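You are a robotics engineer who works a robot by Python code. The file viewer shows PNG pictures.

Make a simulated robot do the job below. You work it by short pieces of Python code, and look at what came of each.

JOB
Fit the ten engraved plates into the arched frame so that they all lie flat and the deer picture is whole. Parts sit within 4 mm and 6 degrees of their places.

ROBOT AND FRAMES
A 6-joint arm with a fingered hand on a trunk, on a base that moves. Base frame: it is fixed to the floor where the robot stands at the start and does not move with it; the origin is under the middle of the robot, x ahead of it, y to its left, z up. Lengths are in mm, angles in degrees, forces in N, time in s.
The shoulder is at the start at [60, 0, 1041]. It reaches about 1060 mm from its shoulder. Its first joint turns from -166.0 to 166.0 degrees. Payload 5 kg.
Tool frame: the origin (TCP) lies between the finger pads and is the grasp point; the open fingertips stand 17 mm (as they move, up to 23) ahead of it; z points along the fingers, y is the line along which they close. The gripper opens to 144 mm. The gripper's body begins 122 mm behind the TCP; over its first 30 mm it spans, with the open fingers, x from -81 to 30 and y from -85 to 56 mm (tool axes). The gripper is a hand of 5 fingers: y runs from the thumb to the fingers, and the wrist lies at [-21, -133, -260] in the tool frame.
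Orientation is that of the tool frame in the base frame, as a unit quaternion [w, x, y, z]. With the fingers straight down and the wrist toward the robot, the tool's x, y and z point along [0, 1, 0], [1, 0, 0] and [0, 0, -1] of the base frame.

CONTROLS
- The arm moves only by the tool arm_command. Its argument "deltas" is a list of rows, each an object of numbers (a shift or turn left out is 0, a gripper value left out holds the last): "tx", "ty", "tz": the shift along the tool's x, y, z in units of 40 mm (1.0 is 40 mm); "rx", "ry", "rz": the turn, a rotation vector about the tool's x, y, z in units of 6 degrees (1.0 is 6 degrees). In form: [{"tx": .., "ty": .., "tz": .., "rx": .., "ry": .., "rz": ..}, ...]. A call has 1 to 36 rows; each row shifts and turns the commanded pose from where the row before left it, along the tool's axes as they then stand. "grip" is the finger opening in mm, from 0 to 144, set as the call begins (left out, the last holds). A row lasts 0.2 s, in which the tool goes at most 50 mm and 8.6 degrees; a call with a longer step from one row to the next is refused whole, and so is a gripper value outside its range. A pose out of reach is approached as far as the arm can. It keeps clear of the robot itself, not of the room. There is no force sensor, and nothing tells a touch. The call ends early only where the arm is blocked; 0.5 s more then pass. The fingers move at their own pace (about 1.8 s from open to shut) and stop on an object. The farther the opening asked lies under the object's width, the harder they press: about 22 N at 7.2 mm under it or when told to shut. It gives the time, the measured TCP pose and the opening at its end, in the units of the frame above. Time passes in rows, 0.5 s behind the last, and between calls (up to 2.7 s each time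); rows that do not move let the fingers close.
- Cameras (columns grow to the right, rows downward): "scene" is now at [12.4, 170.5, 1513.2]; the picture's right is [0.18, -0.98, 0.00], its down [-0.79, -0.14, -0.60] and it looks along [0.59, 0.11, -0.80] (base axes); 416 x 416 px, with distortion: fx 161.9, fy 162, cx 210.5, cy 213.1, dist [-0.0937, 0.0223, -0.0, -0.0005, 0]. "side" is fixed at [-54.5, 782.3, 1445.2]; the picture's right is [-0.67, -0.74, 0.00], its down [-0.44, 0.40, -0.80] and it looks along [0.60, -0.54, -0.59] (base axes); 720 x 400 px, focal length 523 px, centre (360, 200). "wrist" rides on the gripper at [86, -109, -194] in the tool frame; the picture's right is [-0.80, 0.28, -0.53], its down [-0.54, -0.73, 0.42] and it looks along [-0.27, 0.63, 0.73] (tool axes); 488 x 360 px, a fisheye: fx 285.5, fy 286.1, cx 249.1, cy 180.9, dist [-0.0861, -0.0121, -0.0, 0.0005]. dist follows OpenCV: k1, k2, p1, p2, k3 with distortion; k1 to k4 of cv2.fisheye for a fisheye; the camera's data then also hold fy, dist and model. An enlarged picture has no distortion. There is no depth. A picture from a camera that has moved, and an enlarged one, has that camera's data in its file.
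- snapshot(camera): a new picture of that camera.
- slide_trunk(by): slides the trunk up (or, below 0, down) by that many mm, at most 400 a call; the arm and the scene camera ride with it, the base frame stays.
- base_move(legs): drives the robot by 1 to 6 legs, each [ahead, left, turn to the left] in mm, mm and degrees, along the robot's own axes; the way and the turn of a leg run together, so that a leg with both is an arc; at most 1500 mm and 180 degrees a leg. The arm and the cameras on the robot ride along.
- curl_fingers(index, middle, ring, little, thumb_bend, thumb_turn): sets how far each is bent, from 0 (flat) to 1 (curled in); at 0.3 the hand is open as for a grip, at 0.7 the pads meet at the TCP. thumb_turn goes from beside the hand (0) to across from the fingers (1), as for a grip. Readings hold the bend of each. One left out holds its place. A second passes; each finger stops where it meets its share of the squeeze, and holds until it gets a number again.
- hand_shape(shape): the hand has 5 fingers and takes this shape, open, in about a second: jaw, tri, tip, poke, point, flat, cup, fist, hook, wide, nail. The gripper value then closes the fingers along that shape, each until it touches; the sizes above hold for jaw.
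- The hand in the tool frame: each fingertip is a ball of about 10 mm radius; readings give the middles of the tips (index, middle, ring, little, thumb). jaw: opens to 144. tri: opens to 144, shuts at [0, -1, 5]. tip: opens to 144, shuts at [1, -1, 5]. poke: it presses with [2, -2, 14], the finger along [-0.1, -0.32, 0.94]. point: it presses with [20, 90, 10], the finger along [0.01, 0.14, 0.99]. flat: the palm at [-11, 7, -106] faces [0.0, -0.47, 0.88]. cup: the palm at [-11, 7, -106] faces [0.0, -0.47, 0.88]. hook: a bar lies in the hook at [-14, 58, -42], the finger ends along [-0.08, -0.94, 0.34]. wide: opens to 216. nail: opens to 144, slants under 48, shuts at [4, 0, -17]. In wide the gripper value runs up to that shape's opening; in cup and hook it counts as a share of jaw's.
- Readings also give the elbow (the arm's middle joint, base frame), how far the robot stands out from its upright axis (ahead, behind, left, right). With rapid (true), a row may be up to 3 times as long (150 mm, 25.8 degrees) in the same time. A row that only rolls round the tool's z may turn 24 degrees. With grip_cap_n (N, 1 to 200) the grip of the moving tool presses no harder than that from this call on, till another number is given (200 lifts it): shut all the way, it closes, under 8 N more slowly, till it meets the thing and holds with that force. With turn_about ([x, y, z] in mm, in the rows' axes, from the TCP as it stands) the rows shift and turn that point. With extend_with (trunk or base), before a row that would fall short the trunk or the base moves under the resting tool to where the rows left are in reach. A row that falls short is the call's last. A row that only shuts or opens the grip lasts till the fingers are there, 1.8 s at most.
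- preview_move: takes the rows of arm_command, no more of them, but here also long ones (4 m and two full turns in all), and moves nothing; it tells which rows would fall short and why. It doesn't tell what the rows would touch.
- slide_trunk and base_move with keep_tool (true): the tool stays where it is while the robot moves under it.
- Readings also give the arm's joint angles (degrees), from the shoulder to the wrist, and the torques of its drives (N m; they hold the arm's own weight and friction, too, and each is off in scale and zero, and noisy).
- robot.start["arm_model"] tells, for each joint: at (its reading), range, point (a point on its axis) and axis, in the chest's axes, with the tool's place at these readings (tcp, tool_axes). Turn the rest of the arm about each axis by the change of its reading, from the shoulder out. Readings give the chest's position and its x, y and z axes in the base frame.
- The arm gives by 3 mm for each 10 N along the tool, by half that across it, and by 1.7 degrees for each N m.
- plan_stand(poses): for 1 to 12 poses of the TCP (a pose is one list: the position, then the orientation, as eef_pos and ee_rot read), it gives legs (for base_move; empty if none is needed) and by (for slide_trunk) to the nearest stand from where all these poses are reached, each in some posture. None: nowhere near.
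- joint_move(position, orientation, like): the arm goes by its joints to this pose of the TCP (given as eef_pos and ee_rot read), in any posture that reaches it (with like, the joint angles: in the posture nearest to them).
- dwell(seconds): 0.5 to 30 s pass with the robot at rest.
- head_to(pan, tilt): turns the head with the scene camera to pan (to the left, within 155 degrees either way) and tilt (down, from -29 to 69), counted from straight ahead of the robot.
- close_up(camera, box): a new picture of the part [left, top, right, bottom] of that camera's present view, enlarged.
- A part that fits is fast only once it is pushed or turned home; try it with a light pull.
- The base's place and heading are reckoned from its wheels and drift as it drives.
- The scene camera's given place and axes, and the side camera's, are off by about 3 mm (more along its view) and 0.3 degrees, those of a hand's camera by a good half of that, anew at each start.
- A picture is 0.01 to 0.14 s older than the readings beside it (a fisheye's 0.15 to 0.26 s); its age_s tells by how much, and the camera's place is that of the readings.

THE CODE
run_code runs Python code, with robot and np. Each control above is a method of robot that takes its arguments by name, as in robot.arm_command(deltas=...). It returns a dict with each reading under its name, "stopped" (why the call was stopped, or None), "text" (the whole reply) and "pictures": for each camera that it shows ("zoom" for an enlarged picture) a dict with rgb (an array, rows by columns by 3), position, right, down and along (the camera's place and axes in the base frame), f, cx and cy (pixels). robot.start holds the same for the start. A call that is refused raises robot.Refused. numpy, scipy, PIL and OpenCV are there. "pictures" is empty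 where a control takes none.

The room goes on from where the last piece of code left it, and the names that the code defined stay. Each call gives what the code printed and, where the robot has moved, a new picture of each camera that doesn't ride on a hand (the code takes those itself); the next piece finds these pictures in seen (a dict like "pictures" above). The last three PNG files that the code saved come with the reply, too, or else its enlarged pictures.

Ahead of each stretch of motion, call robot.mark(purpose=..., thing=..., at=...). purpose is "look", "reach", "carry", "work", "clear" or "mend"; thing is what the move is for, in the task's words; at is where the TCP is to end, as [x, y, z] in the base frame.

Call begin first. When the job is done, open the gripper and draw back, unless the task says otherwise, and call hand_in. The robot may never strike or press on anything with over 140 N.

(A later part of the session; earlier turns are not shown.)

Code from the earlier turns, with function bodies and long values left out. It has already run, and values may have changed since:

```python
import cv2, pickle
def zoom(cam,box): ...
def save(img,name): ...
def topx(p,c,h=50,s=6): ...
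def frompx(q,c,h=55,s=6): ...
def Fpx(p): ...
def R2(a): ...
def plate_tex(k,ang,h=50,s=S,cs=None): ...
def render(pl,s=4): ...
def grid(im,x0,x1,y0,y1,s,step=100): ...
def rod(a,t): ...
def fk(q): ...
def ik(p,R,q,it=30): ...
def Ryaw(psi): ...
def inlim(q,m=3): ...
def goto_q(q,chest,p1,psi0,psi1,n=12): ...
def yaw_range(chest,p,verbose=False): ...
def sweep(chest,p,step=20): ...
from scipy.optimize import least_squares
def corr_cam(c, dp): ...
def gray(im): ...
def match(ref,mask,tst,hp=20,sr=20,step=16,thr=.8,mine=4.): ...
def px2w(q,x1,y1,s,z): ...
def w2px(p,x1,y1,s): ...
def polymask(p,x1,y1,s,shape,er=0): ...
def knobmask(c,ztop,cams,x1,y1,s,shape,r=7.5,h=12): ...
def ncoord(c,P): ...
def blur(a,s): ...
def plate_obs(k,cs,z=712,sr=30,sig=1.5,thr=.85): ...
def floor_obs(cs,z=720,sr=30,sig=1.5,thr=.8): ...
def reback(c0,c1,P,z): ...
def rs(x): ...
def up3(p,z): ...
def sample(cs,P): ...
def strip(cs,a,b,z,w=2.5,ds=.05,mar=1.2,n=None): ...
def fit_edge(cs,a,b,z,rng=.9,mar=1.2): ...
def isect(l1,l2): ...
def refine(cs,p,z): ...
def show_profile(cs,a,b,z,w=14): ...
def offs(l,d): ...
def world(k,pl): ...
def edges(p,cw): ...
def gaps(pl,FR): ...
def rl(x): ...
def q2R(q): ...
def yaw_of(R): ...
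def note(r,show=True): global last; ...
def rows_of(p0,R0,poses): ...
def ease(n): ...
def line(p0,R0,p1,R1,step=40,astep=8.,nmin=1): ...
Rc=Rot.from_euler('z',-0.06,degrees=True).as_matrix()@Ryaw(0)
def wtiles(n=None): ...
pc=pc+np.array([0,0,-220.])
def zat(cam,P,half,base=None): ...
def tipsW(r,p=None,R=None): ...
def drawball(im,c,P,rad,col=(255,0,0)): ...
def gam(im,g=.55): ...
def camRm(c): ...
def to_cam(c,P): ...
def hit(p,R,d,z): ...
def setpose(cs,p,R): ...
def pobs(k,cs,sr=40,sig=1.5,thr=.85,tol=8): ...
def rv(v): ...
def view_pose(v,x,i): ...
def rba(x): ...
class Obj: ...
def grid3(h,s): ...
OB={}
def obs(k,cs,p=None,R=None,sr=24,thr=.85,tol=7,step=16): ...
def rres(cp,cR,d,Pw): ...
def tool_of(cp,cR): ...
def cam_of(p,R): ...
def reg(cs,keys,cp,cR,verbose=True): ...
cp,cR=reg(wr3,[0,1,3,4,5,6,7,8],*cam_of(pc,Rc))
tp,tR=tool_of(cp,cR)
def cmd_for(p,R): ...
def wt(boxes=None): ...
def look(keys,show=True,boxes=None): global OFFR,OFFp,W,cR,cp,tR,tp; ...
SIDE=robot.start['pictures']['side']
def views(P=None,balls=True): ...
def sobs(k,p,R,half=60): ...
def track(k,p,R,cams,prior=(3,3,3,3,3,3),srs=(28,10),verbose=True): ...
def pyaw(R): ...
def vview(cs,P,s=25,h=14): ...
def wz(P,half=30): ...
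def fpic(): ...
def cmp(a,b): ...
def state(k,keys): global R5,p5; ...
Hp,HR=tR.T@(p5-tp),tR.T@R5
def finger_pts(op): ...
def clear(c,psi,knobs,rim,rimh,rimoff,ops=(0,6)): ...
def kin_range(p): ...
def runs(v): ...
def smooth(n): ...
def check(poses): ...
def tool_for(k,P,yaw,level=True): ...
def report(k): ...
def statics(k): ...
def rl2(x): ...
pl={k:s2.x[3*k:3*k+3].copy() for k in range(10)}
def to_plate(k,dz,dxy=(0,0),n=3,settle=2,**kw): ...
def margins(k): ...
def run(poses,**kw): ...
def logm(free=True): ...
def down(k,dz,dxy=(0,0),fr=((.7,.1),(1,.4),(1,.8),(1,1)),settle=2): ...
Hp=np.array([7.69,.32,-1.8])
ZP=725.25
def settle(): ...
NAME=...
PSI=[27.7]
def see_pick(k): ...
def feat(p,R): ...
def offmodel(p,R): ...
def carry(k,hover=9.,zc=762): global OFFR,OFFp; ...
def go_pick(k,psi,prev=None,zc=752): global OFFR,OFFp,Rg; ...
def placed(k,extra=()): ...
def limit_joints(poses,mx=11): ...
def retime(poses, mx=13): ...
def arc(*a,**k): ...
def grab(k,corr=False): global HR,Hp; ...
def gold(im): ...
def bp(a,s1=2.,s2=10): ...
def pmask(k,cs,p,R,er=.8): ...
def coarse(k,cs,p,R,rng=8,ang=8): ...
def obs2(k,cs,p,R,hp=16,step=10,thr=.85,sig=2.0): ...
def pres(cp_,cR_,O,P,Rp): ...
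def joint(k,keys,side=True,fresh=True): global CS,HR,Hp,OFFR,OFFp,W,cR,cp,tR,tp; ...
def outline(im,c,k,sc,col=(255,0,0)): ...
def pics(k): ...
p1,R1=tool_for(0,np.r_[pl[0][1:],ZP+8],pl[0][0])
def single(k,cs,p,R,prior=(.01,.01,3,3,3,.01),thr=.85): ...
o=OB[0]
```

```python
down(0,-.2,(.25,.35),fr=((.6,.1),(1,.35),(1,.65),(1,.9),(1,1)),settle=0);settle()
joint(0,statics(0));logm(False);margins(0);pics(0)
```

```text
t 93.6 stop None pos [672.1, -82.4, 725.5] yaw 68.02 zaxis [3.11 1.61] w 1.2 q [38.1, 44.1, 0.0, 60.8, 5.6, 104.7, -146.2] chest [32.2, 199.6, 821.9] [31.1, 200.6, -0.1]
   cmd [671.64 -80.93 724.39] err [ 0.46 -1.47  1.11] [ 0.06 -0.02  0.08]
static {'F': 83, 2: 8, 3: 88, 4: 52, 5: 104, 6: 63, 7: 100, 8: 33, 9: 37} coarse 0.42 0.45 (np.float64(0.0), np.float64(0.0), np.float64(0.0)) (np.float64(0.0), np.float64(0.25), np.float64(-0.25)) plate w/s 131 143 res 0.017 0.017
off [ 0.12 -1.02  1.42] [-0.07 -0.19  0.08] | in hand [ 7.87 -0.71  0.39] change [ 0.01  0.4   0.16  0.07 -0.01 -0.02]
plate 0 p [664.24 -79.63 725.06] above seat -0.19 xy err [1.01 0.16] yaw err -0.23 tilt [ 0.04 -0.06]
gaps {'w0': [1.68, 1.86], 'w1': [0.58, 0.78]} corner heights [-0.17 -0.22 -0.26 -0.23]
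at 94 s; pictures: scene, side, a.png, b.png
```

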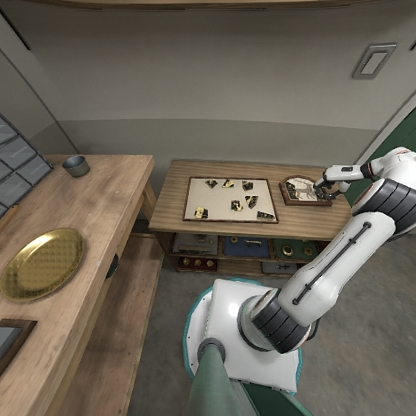

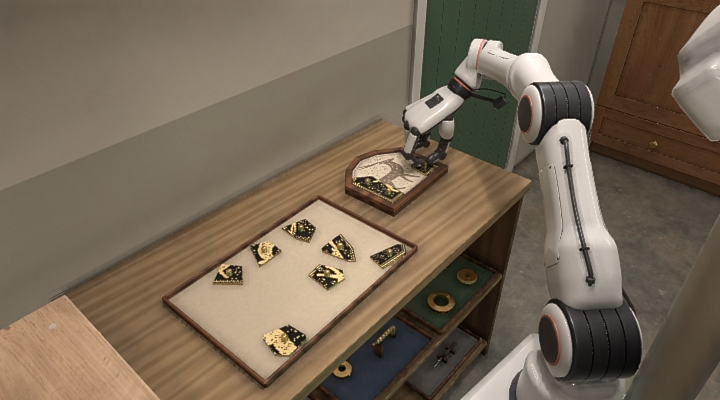

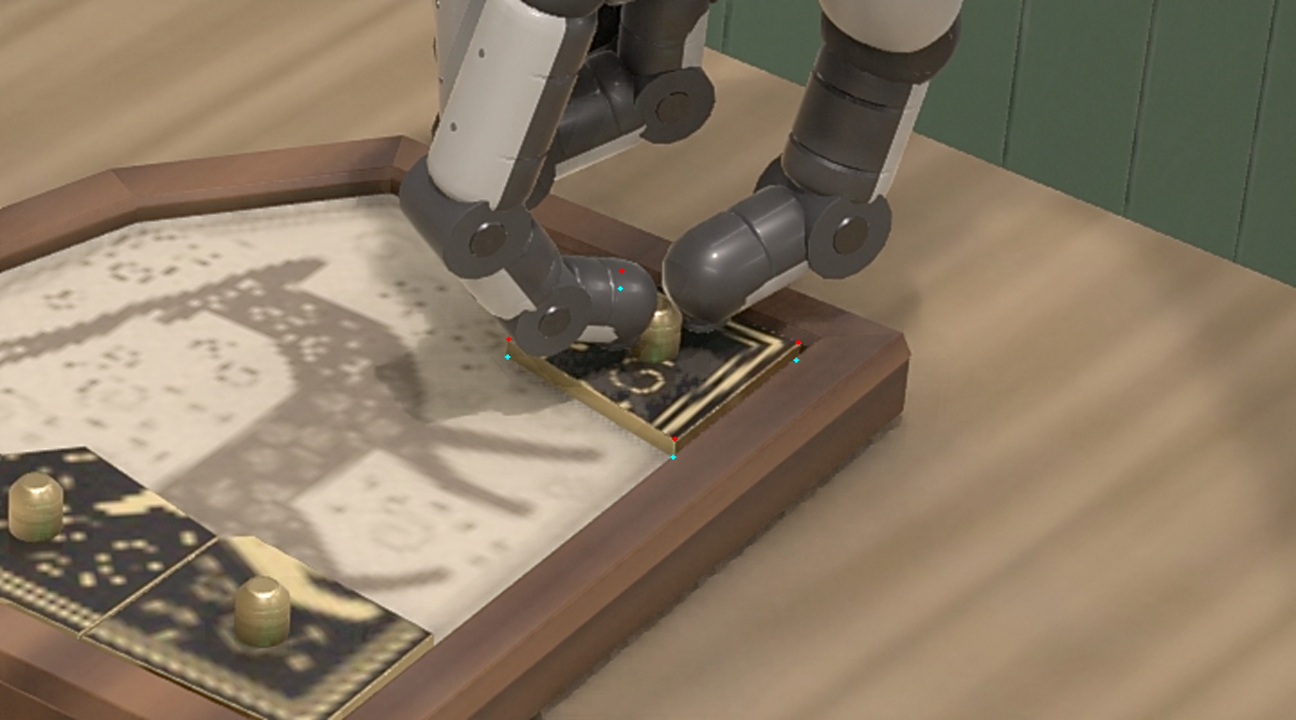

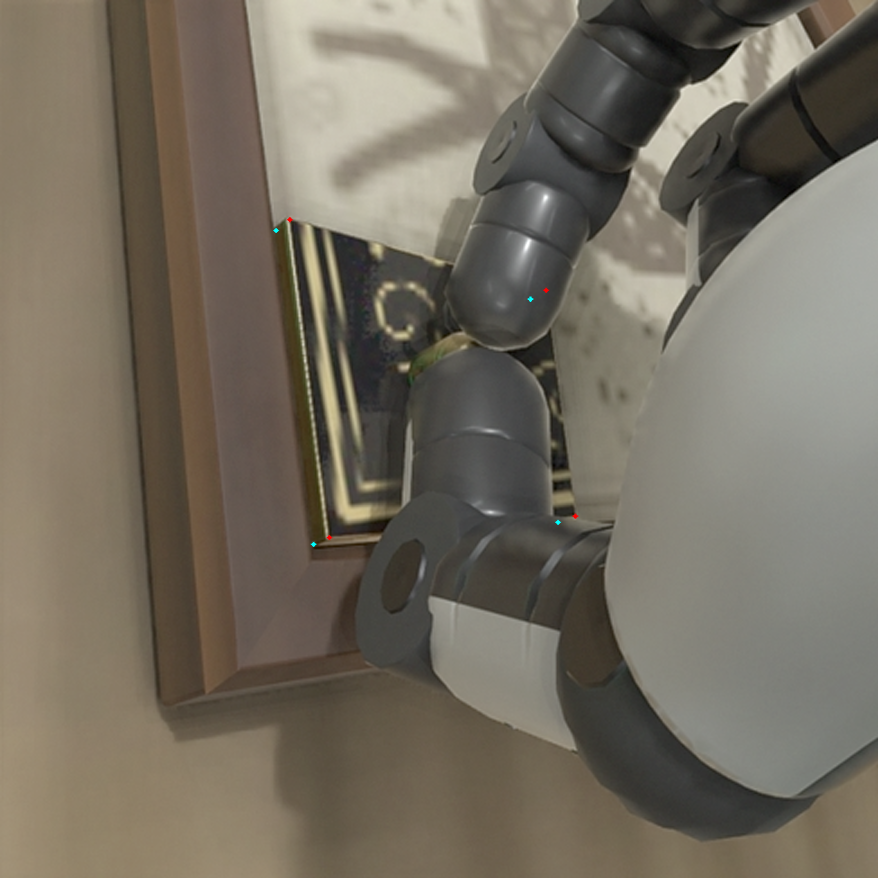

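```python
robot.mark(purpose='work',thing=NAME[0],at=[float(v) for v in pc+[-1,-.2,0]])
run([(pc+np.array([-1.1,-.2,0])*s,Rc) for s in (.5,1,1)],grip_cap_n=5);settle();print(last['width'],last['fingertips'])
joint(0,statics(0));logm(False);margins(0);pics(0)
```

```text
t 95.1 stop None pos [671.1, -82.0, 724.9] yaw 68.02 zaxis [3.11 1.61] w 2.3 q [38.1, 43.8, 0.0, 61.3, 5.7, 104.6, -146.2] chest [32.2, 199.8, 821.9] [31.2, 200.7, -0.1]
   cmd [670.54 -81.13 724.39] err [ 0.56 -0.87  0.51] [ 0.06 -0.02  0.08]
2.3 [[5.2, 11.9, -14.6], [-12.0, -3.0, -83.4], [-35.9, -6.1, -93.2], [-52.3, -7.9, -99.2], [5.1, -15.8, -17.3]]
static {'F': 93, 2: 9, 3: 88, 4: 52, 5: 104, 6: 63, 7: 100, 8: 33, 9: 37} coarse 0.42 0.44 (np.float64(0.0), np.float64(-2.5), np.float64(-4.5)) (np.float64(0.0), np.float64(-3.0), np.float64(-4.5)) plate w/s 139 149 res 0.017 0.029
off [0.24 0.27 1.26] [-0.05 -0.2   0.09] | in hand [ 3.04 -0.24  0.04] change [-0.84  0.4  -0.22 -4.83  0.47 -0.35]
plate 0 p [667.88 -79.93 725.47] above seat 0.22 xy err [ 4.65 -0.14] yaw err 0.04 tilt [ 0.08 -1.  ]
gaps {'w0': [5.35, 5.28], 'w1': [-0.09, -0.13]} corner heights [ 0.66  0.55 -0.19 -0.26]
at 96 s; pictures: scene, side, a.png, b.png
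```

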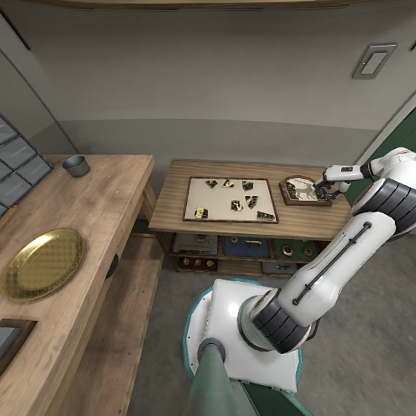

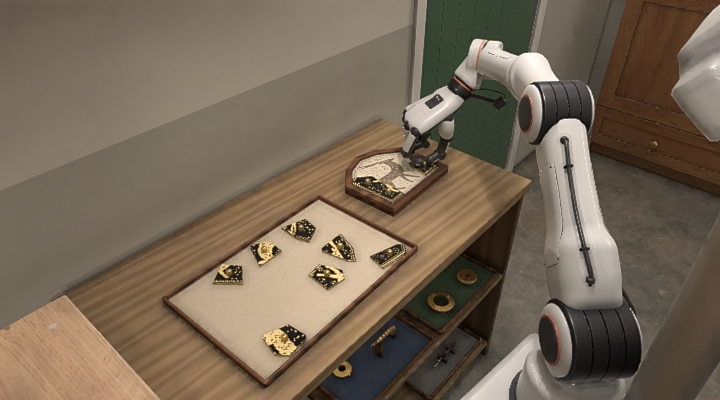

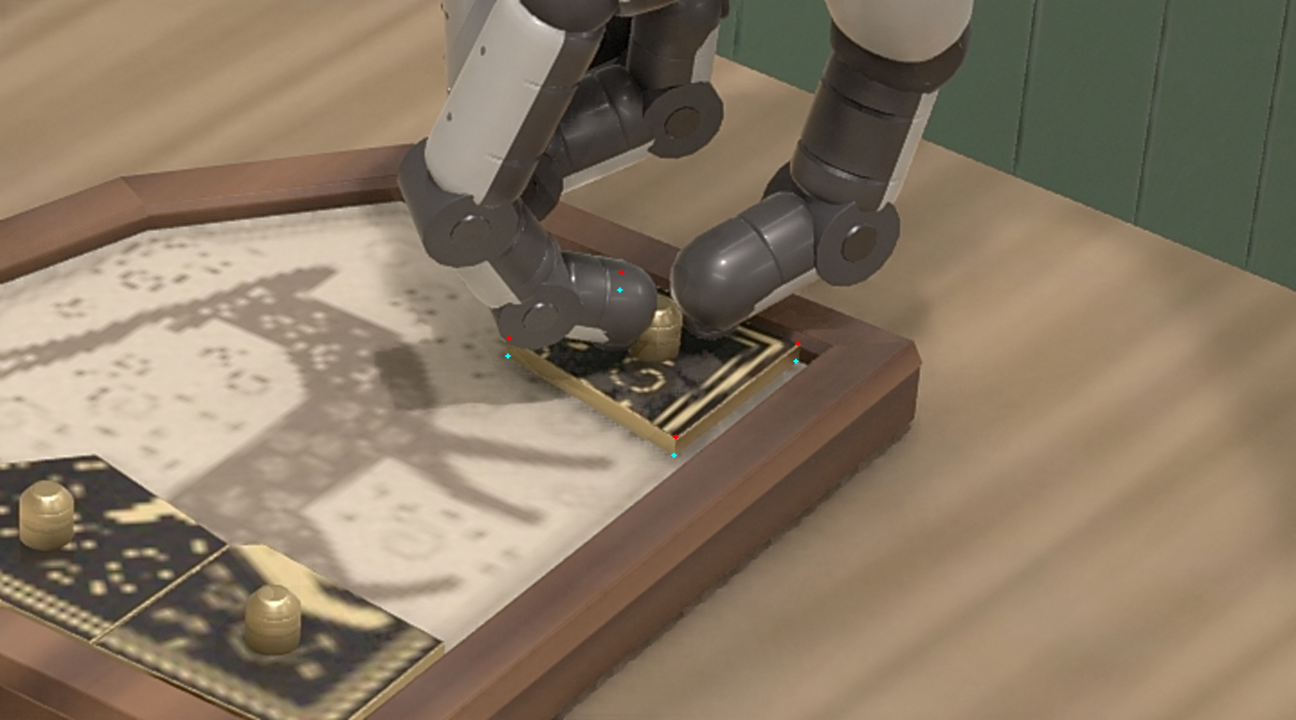

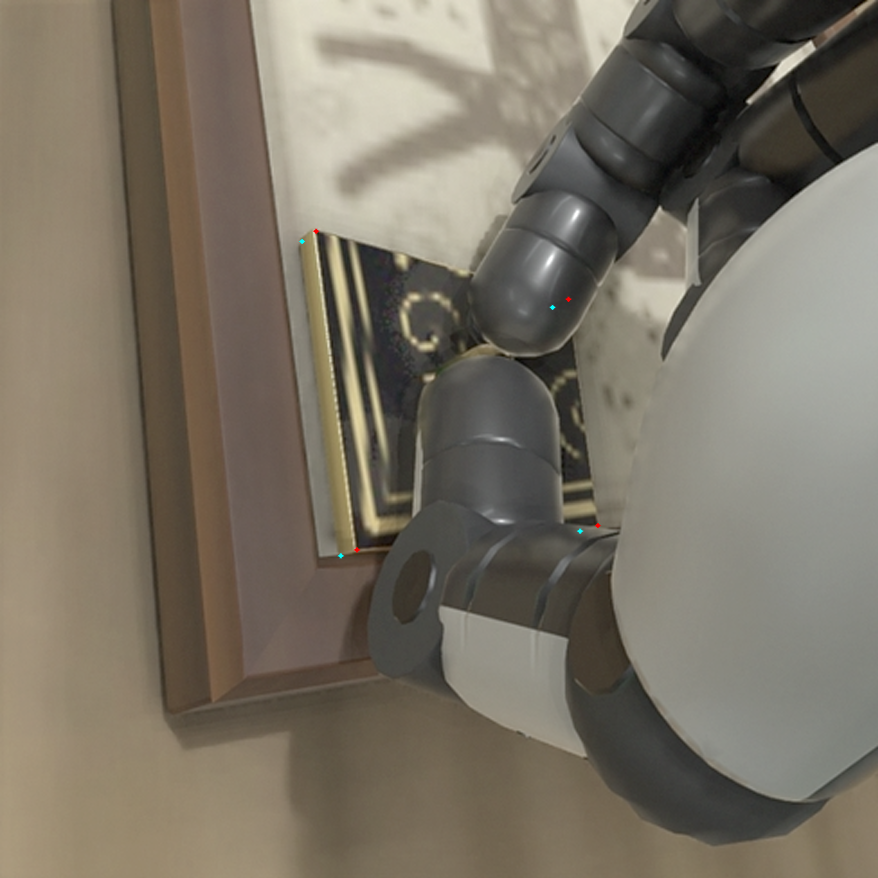

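```python
OFFp=np.array([.1,-.8,1.3])
HRs=HR.copy();HR=tR.T@rv([0,0,pyaw(OB[0].R)])
down(0,-.3,(-.1,0),fr=((.3,.5),(.7,1),(1,1)),settle=0);settle();print(last['width'],last['fingertips'])
joint(0,statics(0));logm(False);margins(0)
```

```text
t 96.5 stop None pos [666.2, -82.0, 725.8] yaw 67.79 zaxis [3.12 1.6 ] w 2.6 q [38.4, 43.1, 0.0, 62.7, 5.9, 104.0, -146.5] chest [32.2, 199.7, 821.9] [31.2, 200.6, -0.2]
   cmd [665.93 -79.91 723.83] err [ 0.27 -2.09  1.97] [ 0.07 -0.02 -0.1 ]
2.6 [[5.2, 11.9, -14.6], [-12.5, -4.0, -82.1], [-35.3, -7.3, -90.7], [-52.7, -8.5, -98.9], [3.6, -14.7, -16.9]]
static {'F': 90, 2: 14, 3: 88, 4: 49, 5: 105, 6: 62, 7: 100, 8: 34, 9: 37} coarse 0.44 0.44 (np.float64(1.0), np.float64(-0.25), np.float64(0.0)) (np.float64(1.0), np.float64(0.0), np.float64(-0.25)) plate w/s 130 151 res 0.013 0.023
off [ 0.41 -0.85  1.47] [-0.08 -0.2   0.08] | in hand [ 2.76 -0.29  0.07] change [-0.13  0.07 -1.28 -0.28 -0.06  0.03]
plate 0 p [663.68 -79.99 725.09] above seat -0.16 xy err [ 0.45 -0.2 ] yaw err 1.28 tilt [-0.01 -0.04]
gaps {'w0': [1.72, 0.52], 'w1': [0.97, -0.13]} corner heights [-0.18 -0.17 -0.19 -0.21]
at 97 s; pictures: scene, side, 886_zoom.png, 887_zoom.png, 888_zoom.png
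```

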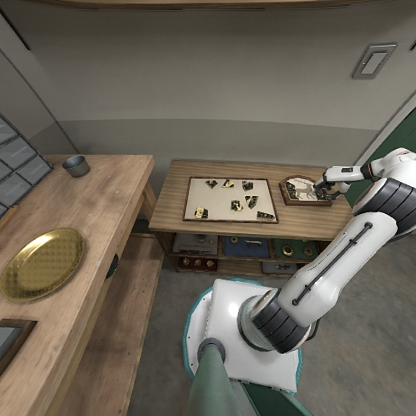

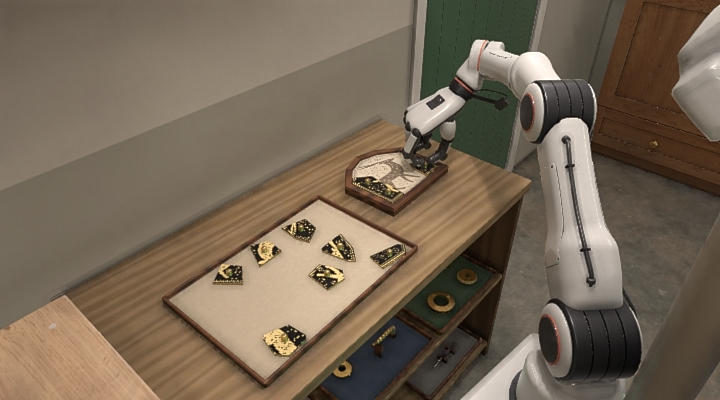

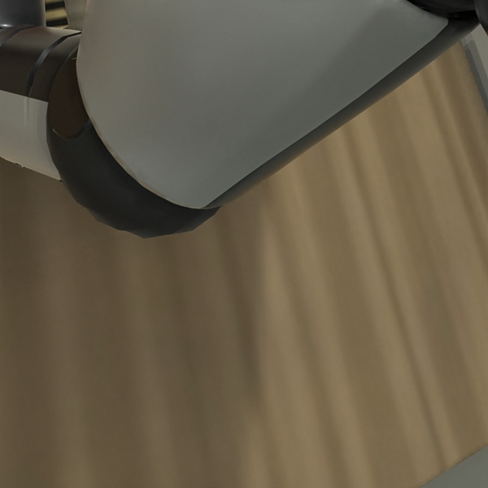

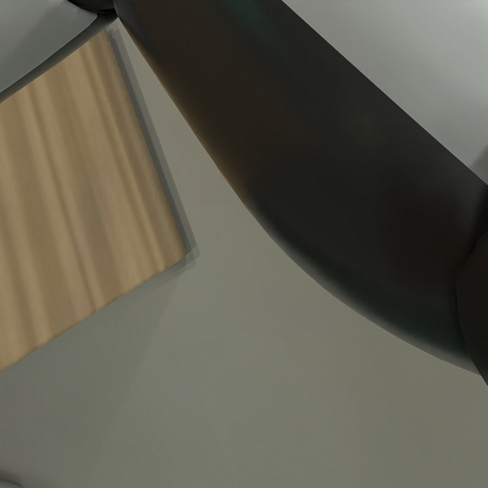

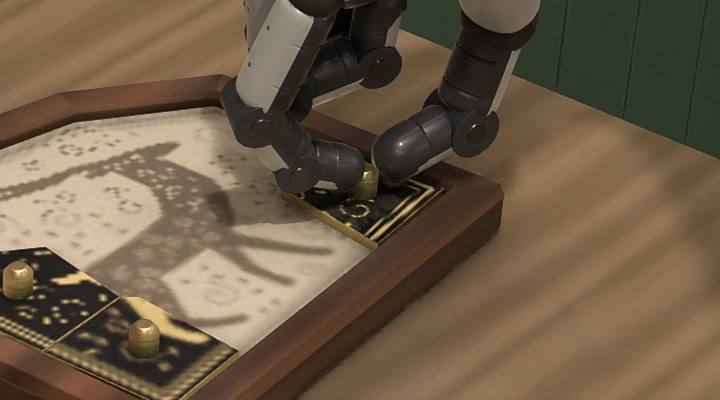

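```python
HR=tR.T@rv([0,0,pyaw(OB[0].R)])
down(0,-.16,(-.25,-.1),fr=((.6,.6),(1,1)),settle=0);settle()
joint(0,statics(0));logm(False);margins(0)
```

```text
t 97.6 stop None pos [665.8, -83.0, 724.5] yaw 66.96 zaxis [3.13 1.58] w 2.8 q [38.5, 42.6, 0.0, 63.5, 6.5, 103.1, -145.5] chest [32.2, 199.6, 821.9] [31.1, 200.6, -0.2]
   cmd [665.21 -79.87 723.83] err [ 0.59 -3.13  0.67] [ 0.09 -0.01  0.35]
static {'F': 94, 2: 6, 3: 88, 4: 48, 5: 105, 6: 62, 7: 99, 8: 33, 9: 36} coarse 0.44 0.45 (np.float64(0.0), np.float64(-0.25), np.float64(0.0)) (np.float64(0.0), np.float64(-0.25), np.float64(0.0)) plate w/s 128 153 res 0.012 0.023
off [-0.1  -1.39  1.36] [ 0.   -0.04  0.27] | in hand [ 2.68 -0.43 -0.02] change [-0.03 -0.17 -0.04 -0.08 -0.14 -0.09]
plate 0 p [662.48 -80.6  725.08] above seat -0.17 xy err [-0.75 -0.81] yaw err 0.23 tilt [-0.   -0.04]
gaps {'w0': [-0.01, -0.25], 'w1': [0.1, -0.09]} corner heights [-0.18 -0.18 -0.21 -0.22]
at 98 s; pictures: scene, side, 906_zoom.png, 907_zoom.png, 908_zoom.png
```

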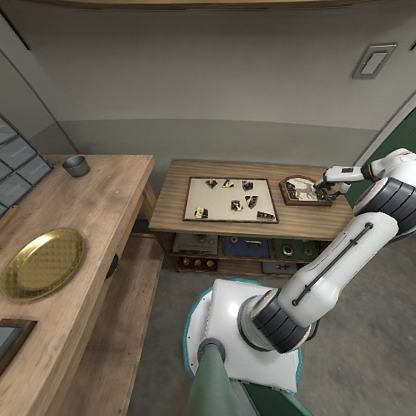

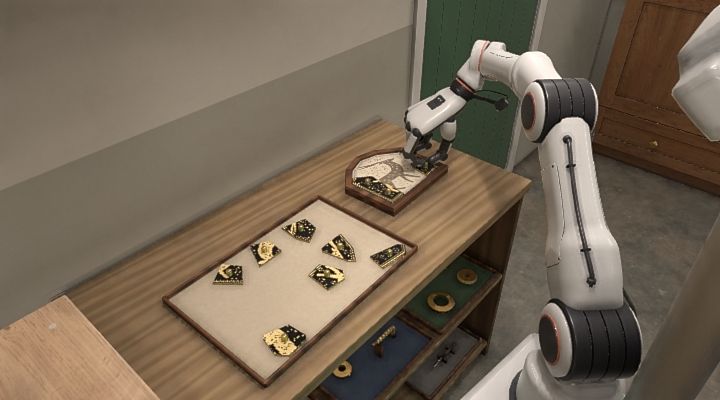

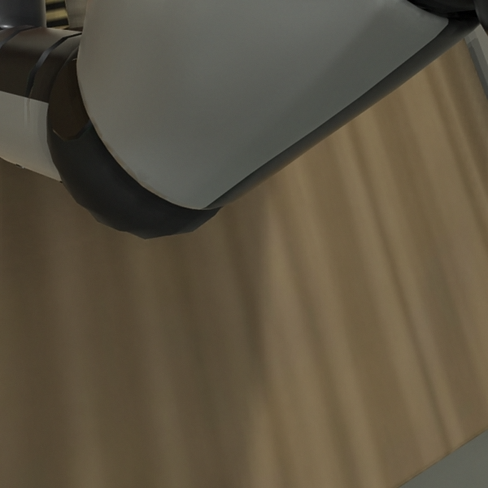

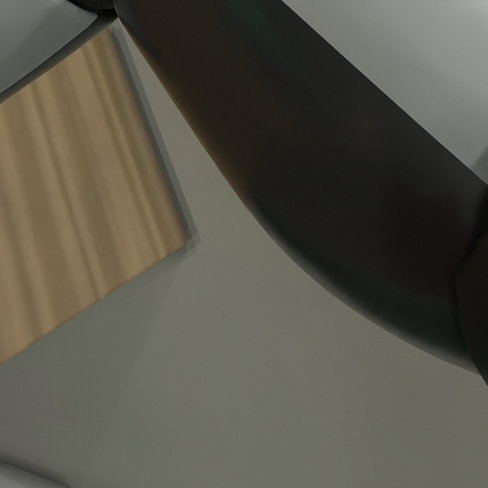

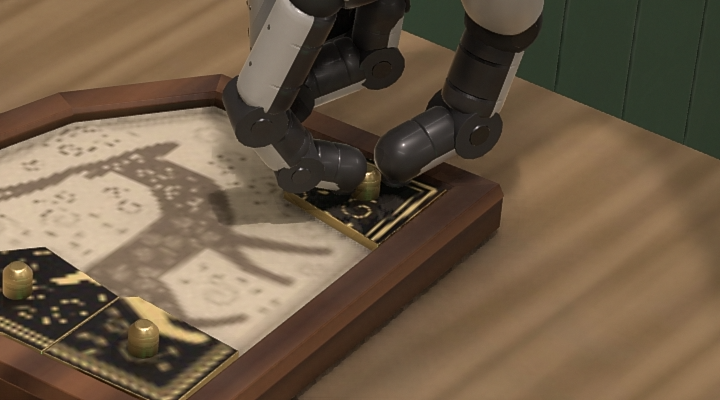

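```python
ZP=725.15;PSI[0]=yaw_of(Rc);KN=np.array([3.7,0.,-1.2])
def side_all(keys=None):
    out={}
    for k in keys or [j for j in range(10) if OB[j].state=='placed']:
        o=OB[k];o.p[2]=ZP;o.R=rv([0,0,pyaw(o.R)]);cs=sobs(k,o.p,None)
        p,R,sc_,b=coarse(k,cs,o.p,o.R,rng=6,ang=5)
        if sc_<.3: print('plate',k,'hidden');continue
        p,R,n,e=single(k,cs,p,R)
        if n<60 or e>.06: print('plate',k,'poor',n,e);continue
        mv=p-o.p;o.p,o.R=p,R;out[k]=1
        print('plate',k,'n',n,'res %.3f'%e,'moved',mv[:2],'err',p[:2]-pl[k][1:],'yaw err %.2f'%((pyaw(R)-pl[k][0]+180)%360-180))
    return out
if go_pick(9,-65,prev=0):
    OB[0].state='placed';side_all();see_pick(9);views(balls=False)
```

```text
rows 30 qmin [ -20.  -17.   63.  -63.   24. -145.] qmax [ 38.  42. 136.  35. 105.  90.] max step [ 6.  6.  9. 10. 10. 14.]
every row is in reach
t 99.8 stop None pos [664.9, -81.6, 723.7] yaw 66.85 zaxis [3.02 1.6 ] w 19.6 q [38.5, 42.6, 0.0, 63.6, 6.6, 103.0, -145.5] chest [32.2, 199.6, 821.9] [31.1, 200.6, -0.1]
   cmd [665.21 -79.87 723.83] err [-0.31 -1.73 -0.13] [0.12 0.1  0.24]
t 106.9 stop None pos [498.0, 201.1, 714.0] yaw -64.46 zaxis [-0.22 -0.05] w 19.6 q [-18.8, -7.8, 0.0, 132.8, -63.1, 69.5, 89.1] chest [31.7, 199.0, 822.6] [31.2, 200.6, -0.1]
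   cmd [495.99 203.22 713.18] err [ 2.01 -2.12  0.82] [-0.05  0.22  0.54]
pred off [ 0.07  0.38 -0.11]
plate 0 hidden
plate 4 hidden
plate 5 hidden
reg {2: 4, 3: 100, 6: 80, 7: 119, 9: 33} res 0.024 [0.   0.27 0.46 0.16 0.09 1.08]
tool [496.41 203.42 714.31] off [0.42 0.2  1.13] [0.   0.27 0.46]
knob in tool [ 3.46 -0.28  0.02] err [-0.24 -0.28  1.22] tool tilt [-0.27  0.  ]
at 107 s; pictures: scene, side, a.png, b.png
```

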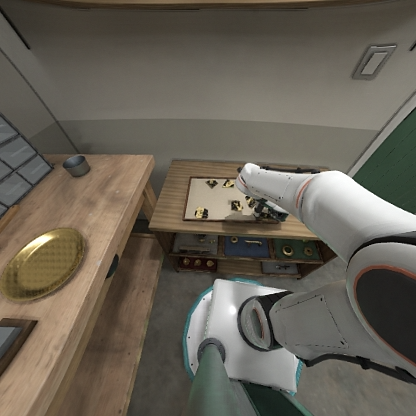

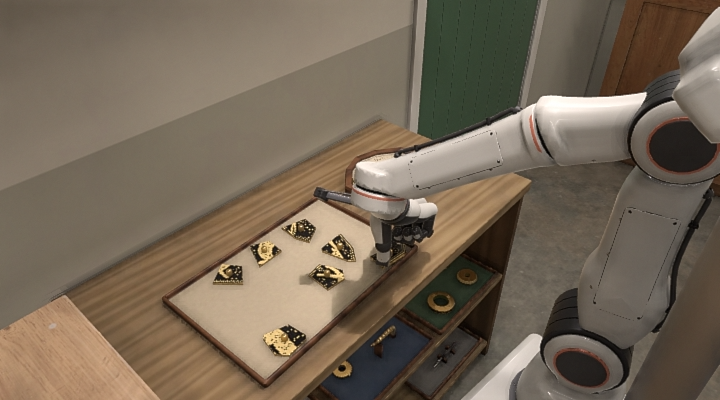

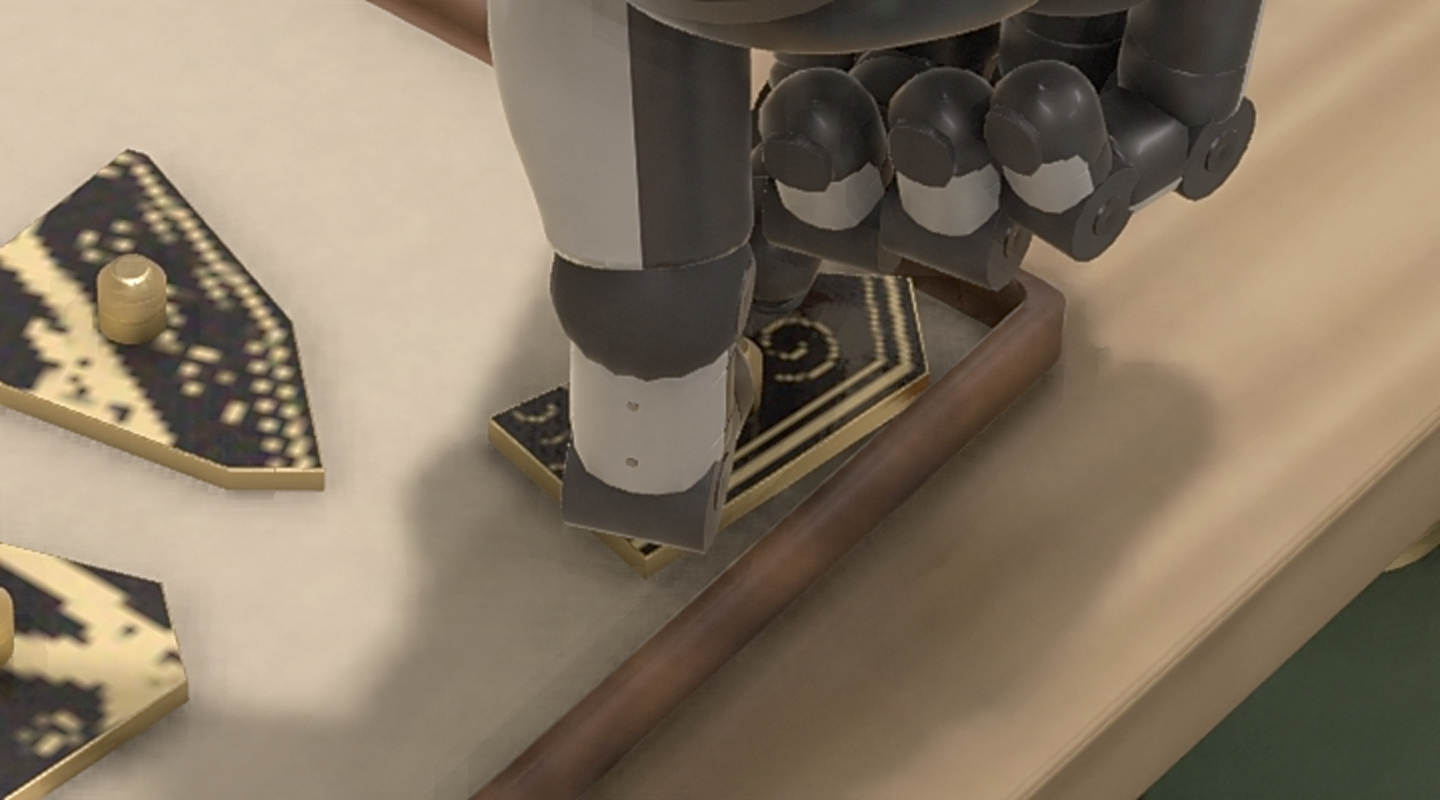

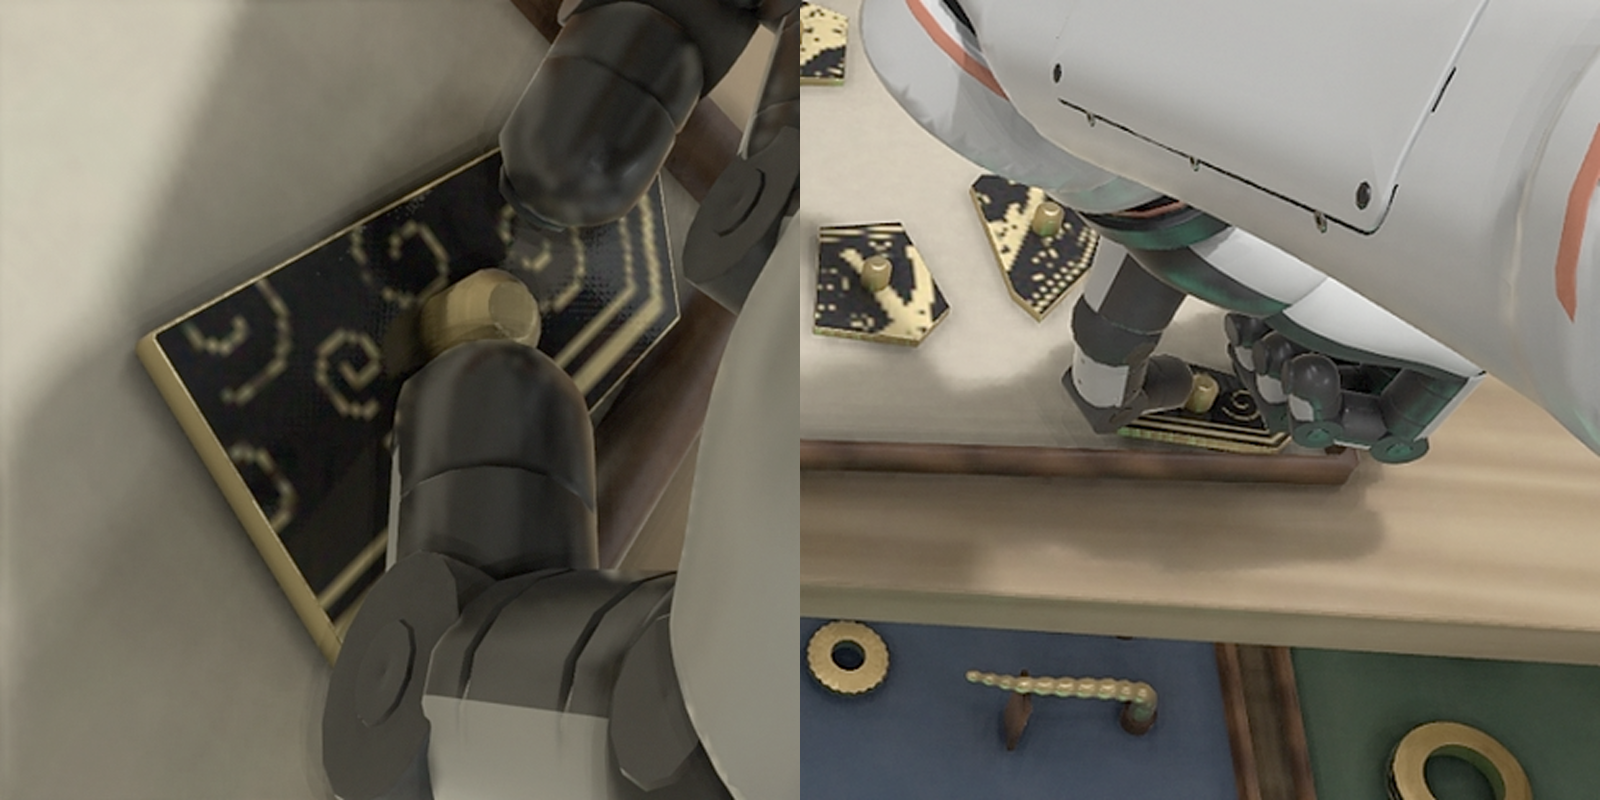

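```python
def grab(k,corr=False,cap=10):
    global Hp,HR
    e=tR.T@(OB[k].p-tp)
    robot.mark(purpose='reach',thing='knob of the '+NAME[k],at=[float(v) for v in pc])
    if corr:
        p1=pc+(OB[k].p-(tp+tR@KN));run([(pc+(p1-pc)*s,Rc) for s in (1,)]);e=KN.copy()
    r=run([(pc,Rc)]*5,grip=0,grip_cap_n=cap);print(r['fingertips'][0],r['fingertips'][4])
    o=OB[k];o.state='held';Hp=np.array([e[0],0,e[2]+.3]);HR=tR.T@o.R
    return r['width']
wd=grab(9,True)
tk=[j for j in range(10) if OB[j].state=='tray']
joint(9,tk)
robot.mark(purpose='carry',thing=NAME[9],at=[float(pl[9][1]),float(pl[9][2]),724.])
run([(pc+np.array([0,0,z]),Rc) for z in (2,7,13)]);settle();print(last['fingertips'][0],last['fingertips'][4],last['width'])
joint(9,tk);logm()
```

```text
t 107.9 stop None pos [496.5, 201.7, 712.1] yaw -64.71 zaxis [-0.03  0.11] w 19.6 q [-18.9, -7.8, 0.0, 133.0, -63.2, 69.3, 89.5] chest [31.7, 199.0, 822.6] [31.2, 200.6, -0.1]
   cmd [495.65 203.36 711.97] err [ 0.85 -1.66  0.13] [0.11 0.02 0.29]
t 110.4 stop None pos [496.5, 201.6, 712.4] yaw -64.59 zaxis [-0.11 -0.03] w 3.4 q [-18.9, -7.8, 0.0, 133.0, -63.2, 69.4, 89.4] chest [31.6, 198.9, 822.6] [31.2, 200.6, -0.1]
   cmd [495.65 203.36 711.97] err [ 0.85 -1.76  0.43] [-0.02  0.11  0.41]
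[5.5, 10.4, -15.1] [2.9, -14.8, -17.7]
static {2: 6, 3: 100, 6: 81, 7: 119} coarse 0.19 0.32 (np.float64(0.0), np.float64(0.25), np.float64(0.25)) (np.float64(0.0), np.float64(0.5), np.float64(0.25)) plate w/s 223 181 res 0.016 0.019
off [0.23 0.25 1.09] [0.02 0.26 0.48] | in hand [ 4.21 -0.25 -1.14] change [-0.07  0.01 -0.12  0.51 -0.25 -0.24]
plate 9 p [499.58 205.65 714.17] above seat -10.98 xy err [-226.46  280.89] yaw err -98.72 tilt [-0.05  0.04]
t 111.5 stop None pos [496.5, 200.5, 726.2] yaw -64.71 zaxis [-0.03  0.11] w 2.6 q [-18.9, -9.0, 0.0, 132.1, -63.0, 71.2, 87.1] chest [31.7, 199.0, 822.6] [31.1, 200.6, -0.1]
   cmd [495.65 203.36 724.97] err [ 0.85 -2.86  1.23] [0.11 0.02 0.29]
[5.5, 10.4, -15.1] [2.9, -14.6, -16.7] 1.3
static {3: 100, 6: 80, 7: 120} coarse 0.16 0.28 (np.float64(1.0), np.float64(0.25), np.float64(0.75)) (np.float64(0.0), np.float64(-0.25), np.float64(1.0)) plate w/s 215 179 res 0.041 0.031
off [0.25 0.09 0.8 ] [0.14 0.31 0.47] | in hand [ 4.25 -0.31 -0.22] change [ 2.36 -1.84 -0.76  0.04 -0.06  0.92]
plate 9 p [499.61 205.56 725.96] above seat 0.81 xy err [-226.44  280.8 ] yaw err -97.97 tilt [ 2.69 -1.41]
at 112 s; pictures: scene, side, 973_zoom.png, 974_zoom.png, 975_zoom.png
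```

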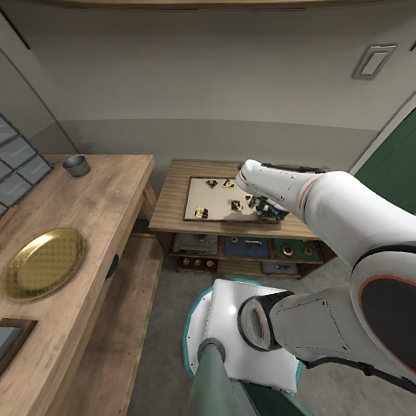

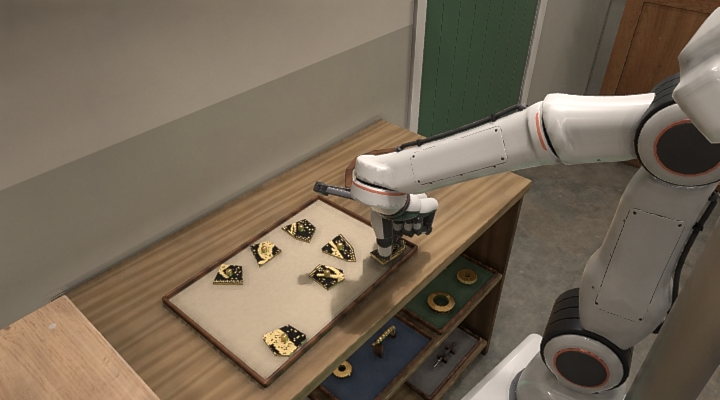

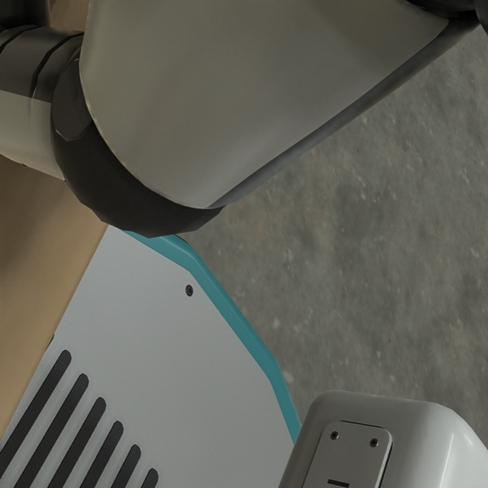

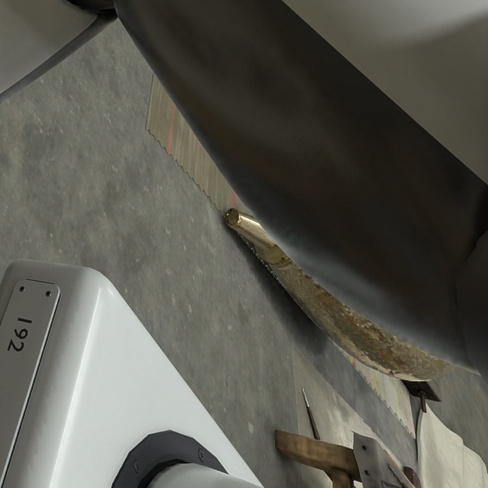

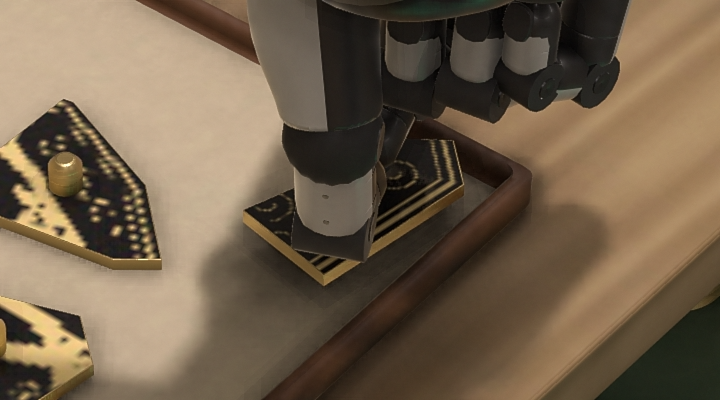

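```python
settle();print(last['fingertips'][0],last['fingertips'][4],last['width'])
joint(9,tk)
save(cv2.resize(gam(zoom('wrist',[215,195,285,265])['rgb'],.5),None,fx=1.8,fy=1.8),'b.png')
sc_=robot.snapshot(camera='scene')['pictures']['scene'];save(cv2.resize(gam(zat('scene',OB[9].p+[0,0,8],15,sc_)['rgb'],.5),None,fx=2,fy=2),'a.png')
```

```text
[5.5, 10.4, -15.1] [3.0, -14.2, -17.4] 1.2
static {3: 100, 6: 80, 7: 120} coarse 0.16 0.30 (np.float64(1.0), np.float64(0.0), np.float64(0.0)) (np.float64(0.0), np.float64(0.0), np.float64(0.0)) plate w/s 209 179 res 0.019 0.014
off [0.2  0.08 0.77] [0.03 0.28 0.47] | in hand [ 4.11 -0.17 -0.08] change [ 0.8  -0.15 -0.6  -0.14  0.13  0.13]
plate 9 p [499.49 205.37 725.8 ] above seat 0.65 xy err [-226.55  280.61] yaw err -97.36 tilt [ 3.16 -1.92]
at 113 s; pictures: scene, side, b.png, a.png
```

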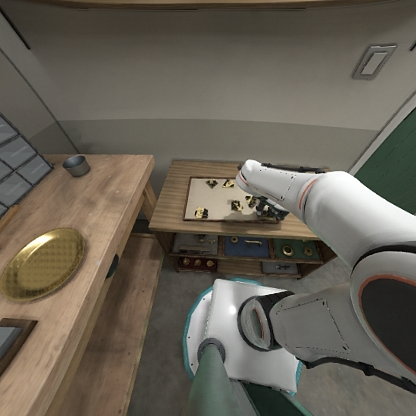

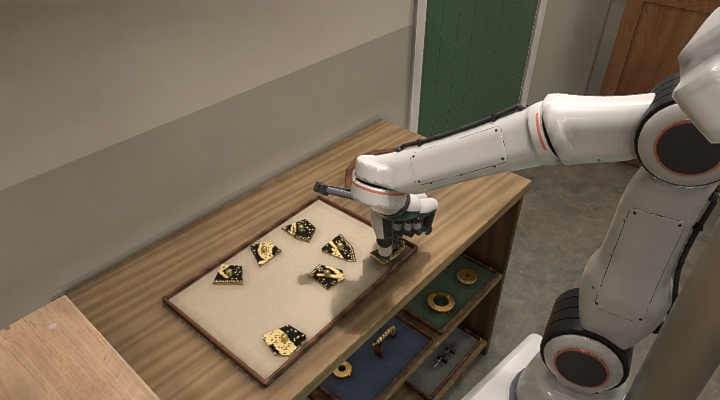

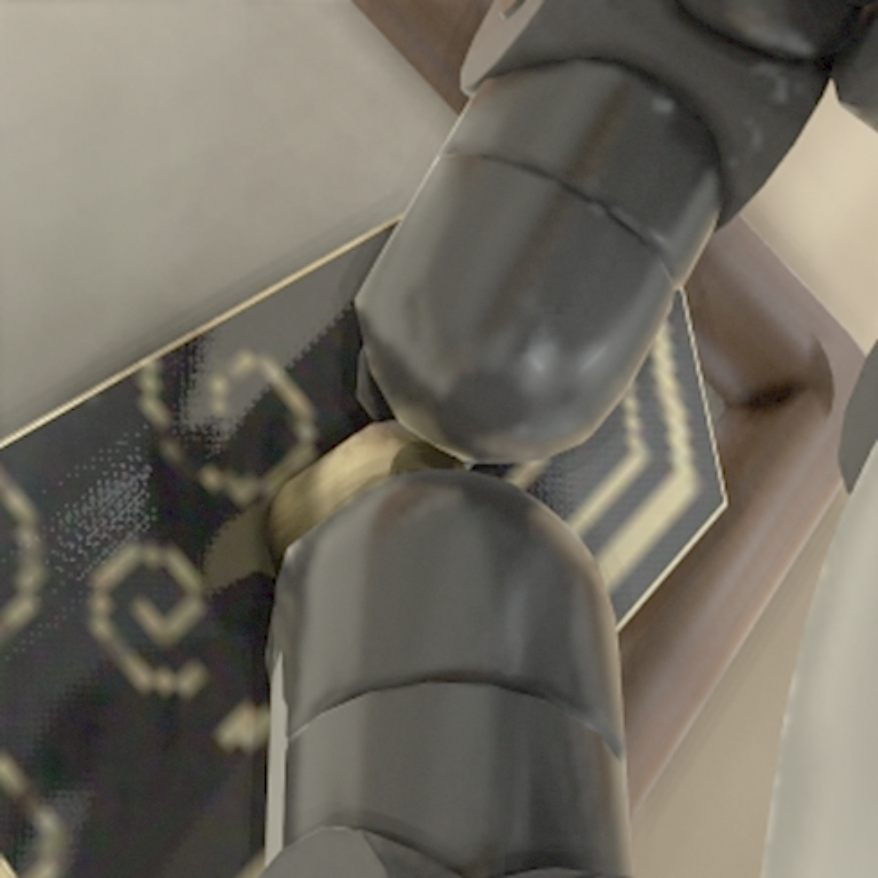

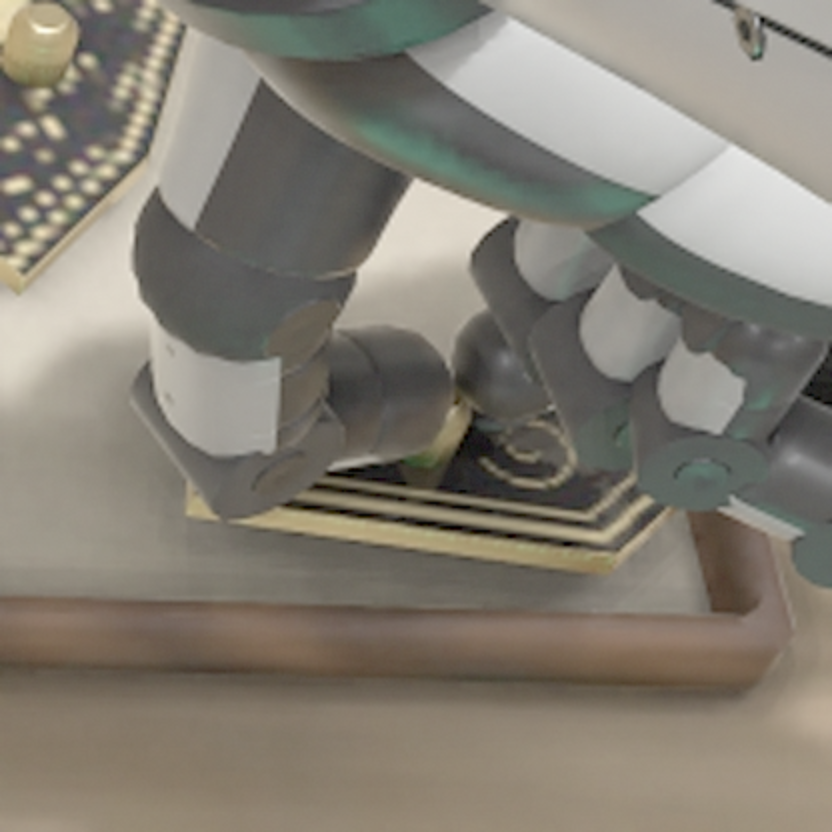

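```python
if carry(9,hover=9.5):
    print(last['fingertips'][0],last['fingertips'][4]);side_all()
    joint(9,statics(9));logm();margins(9);pics(9)
```

```text
rows 25 qmin [ -20.  -13.   68.  -63.   29. -106.] qmax [ 36.  38. 132.  26.  78.  87.] max step [ 6.  7. 10.  9. 10. 13.]
every row is in reach
t 118.4 stop None pos [730.2, -80.9, 733.9] yaw 32.83 zaxis [1.69 2.86] w 1.3 q [35.7, 38.5, 0.0, 69.1, 21.2, 75.4, -105.4] chest [31.4, 197.9, 822.1] [31.2, 200.6, -0.1]
   cmd [729.43 -78.23 733.52] err [ 0.77 -2.67  0.38] [-0.24 -0.18  0.04]
psi 32.77822927035112 pred off [-1.01 -0.36  0.93] width 1.3
[5.5, 10.4, -15.1] [3.8, -13.9, -16.8]
plate 0 n 294 res 0.021 moved [-0.05  0.14] err [-0.8  -0.68] yaw err 0.25
plate 4 n 533 res 0.015 moved [ 0.07 -0.09] err [ 0.33 -0.33] yaw err 1.06
plate 5 n 705 res 0.012 moved [ 0.1 -0.1] err [ 0.24 -0.1 ] yaw err 0.21
static {'F': 299, 0: 37, 1: 62, 2: 70, 3: 90, 4: 62, 5: 113, 6: 23, 7: 101} coarse 0.25 0.29 (np.float64(-3.0), np.float64(0.5), np.float64(0.25)) (np.float64(-2.0), np.float64(0.5), np.float64(0.25)) plate w/s 246 281 res 0.017 0.029
off [0.43 0.2  0.85] [-0.35 -0.11 -0.06] | in hand [ 4.66 -0.34 -0.07] change [ 0.48 -0.79  3.19  0.55 -0.16  0.01]
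plate 9 p [727.05 -74.3  734.54] above seat 9.39 xy err [1.01 0.94] yaw err -3.27 tilt [0.06 1.18]
gaps {'w2': [-1.36, -0.01], 'w1': [-0.27, 3.47], 0: [1.92, 4.45]} corner heights [8.89 8.9  9.11 9.55 9.76]
at 119 s; pictures: scene, side, a.png, b.png
```

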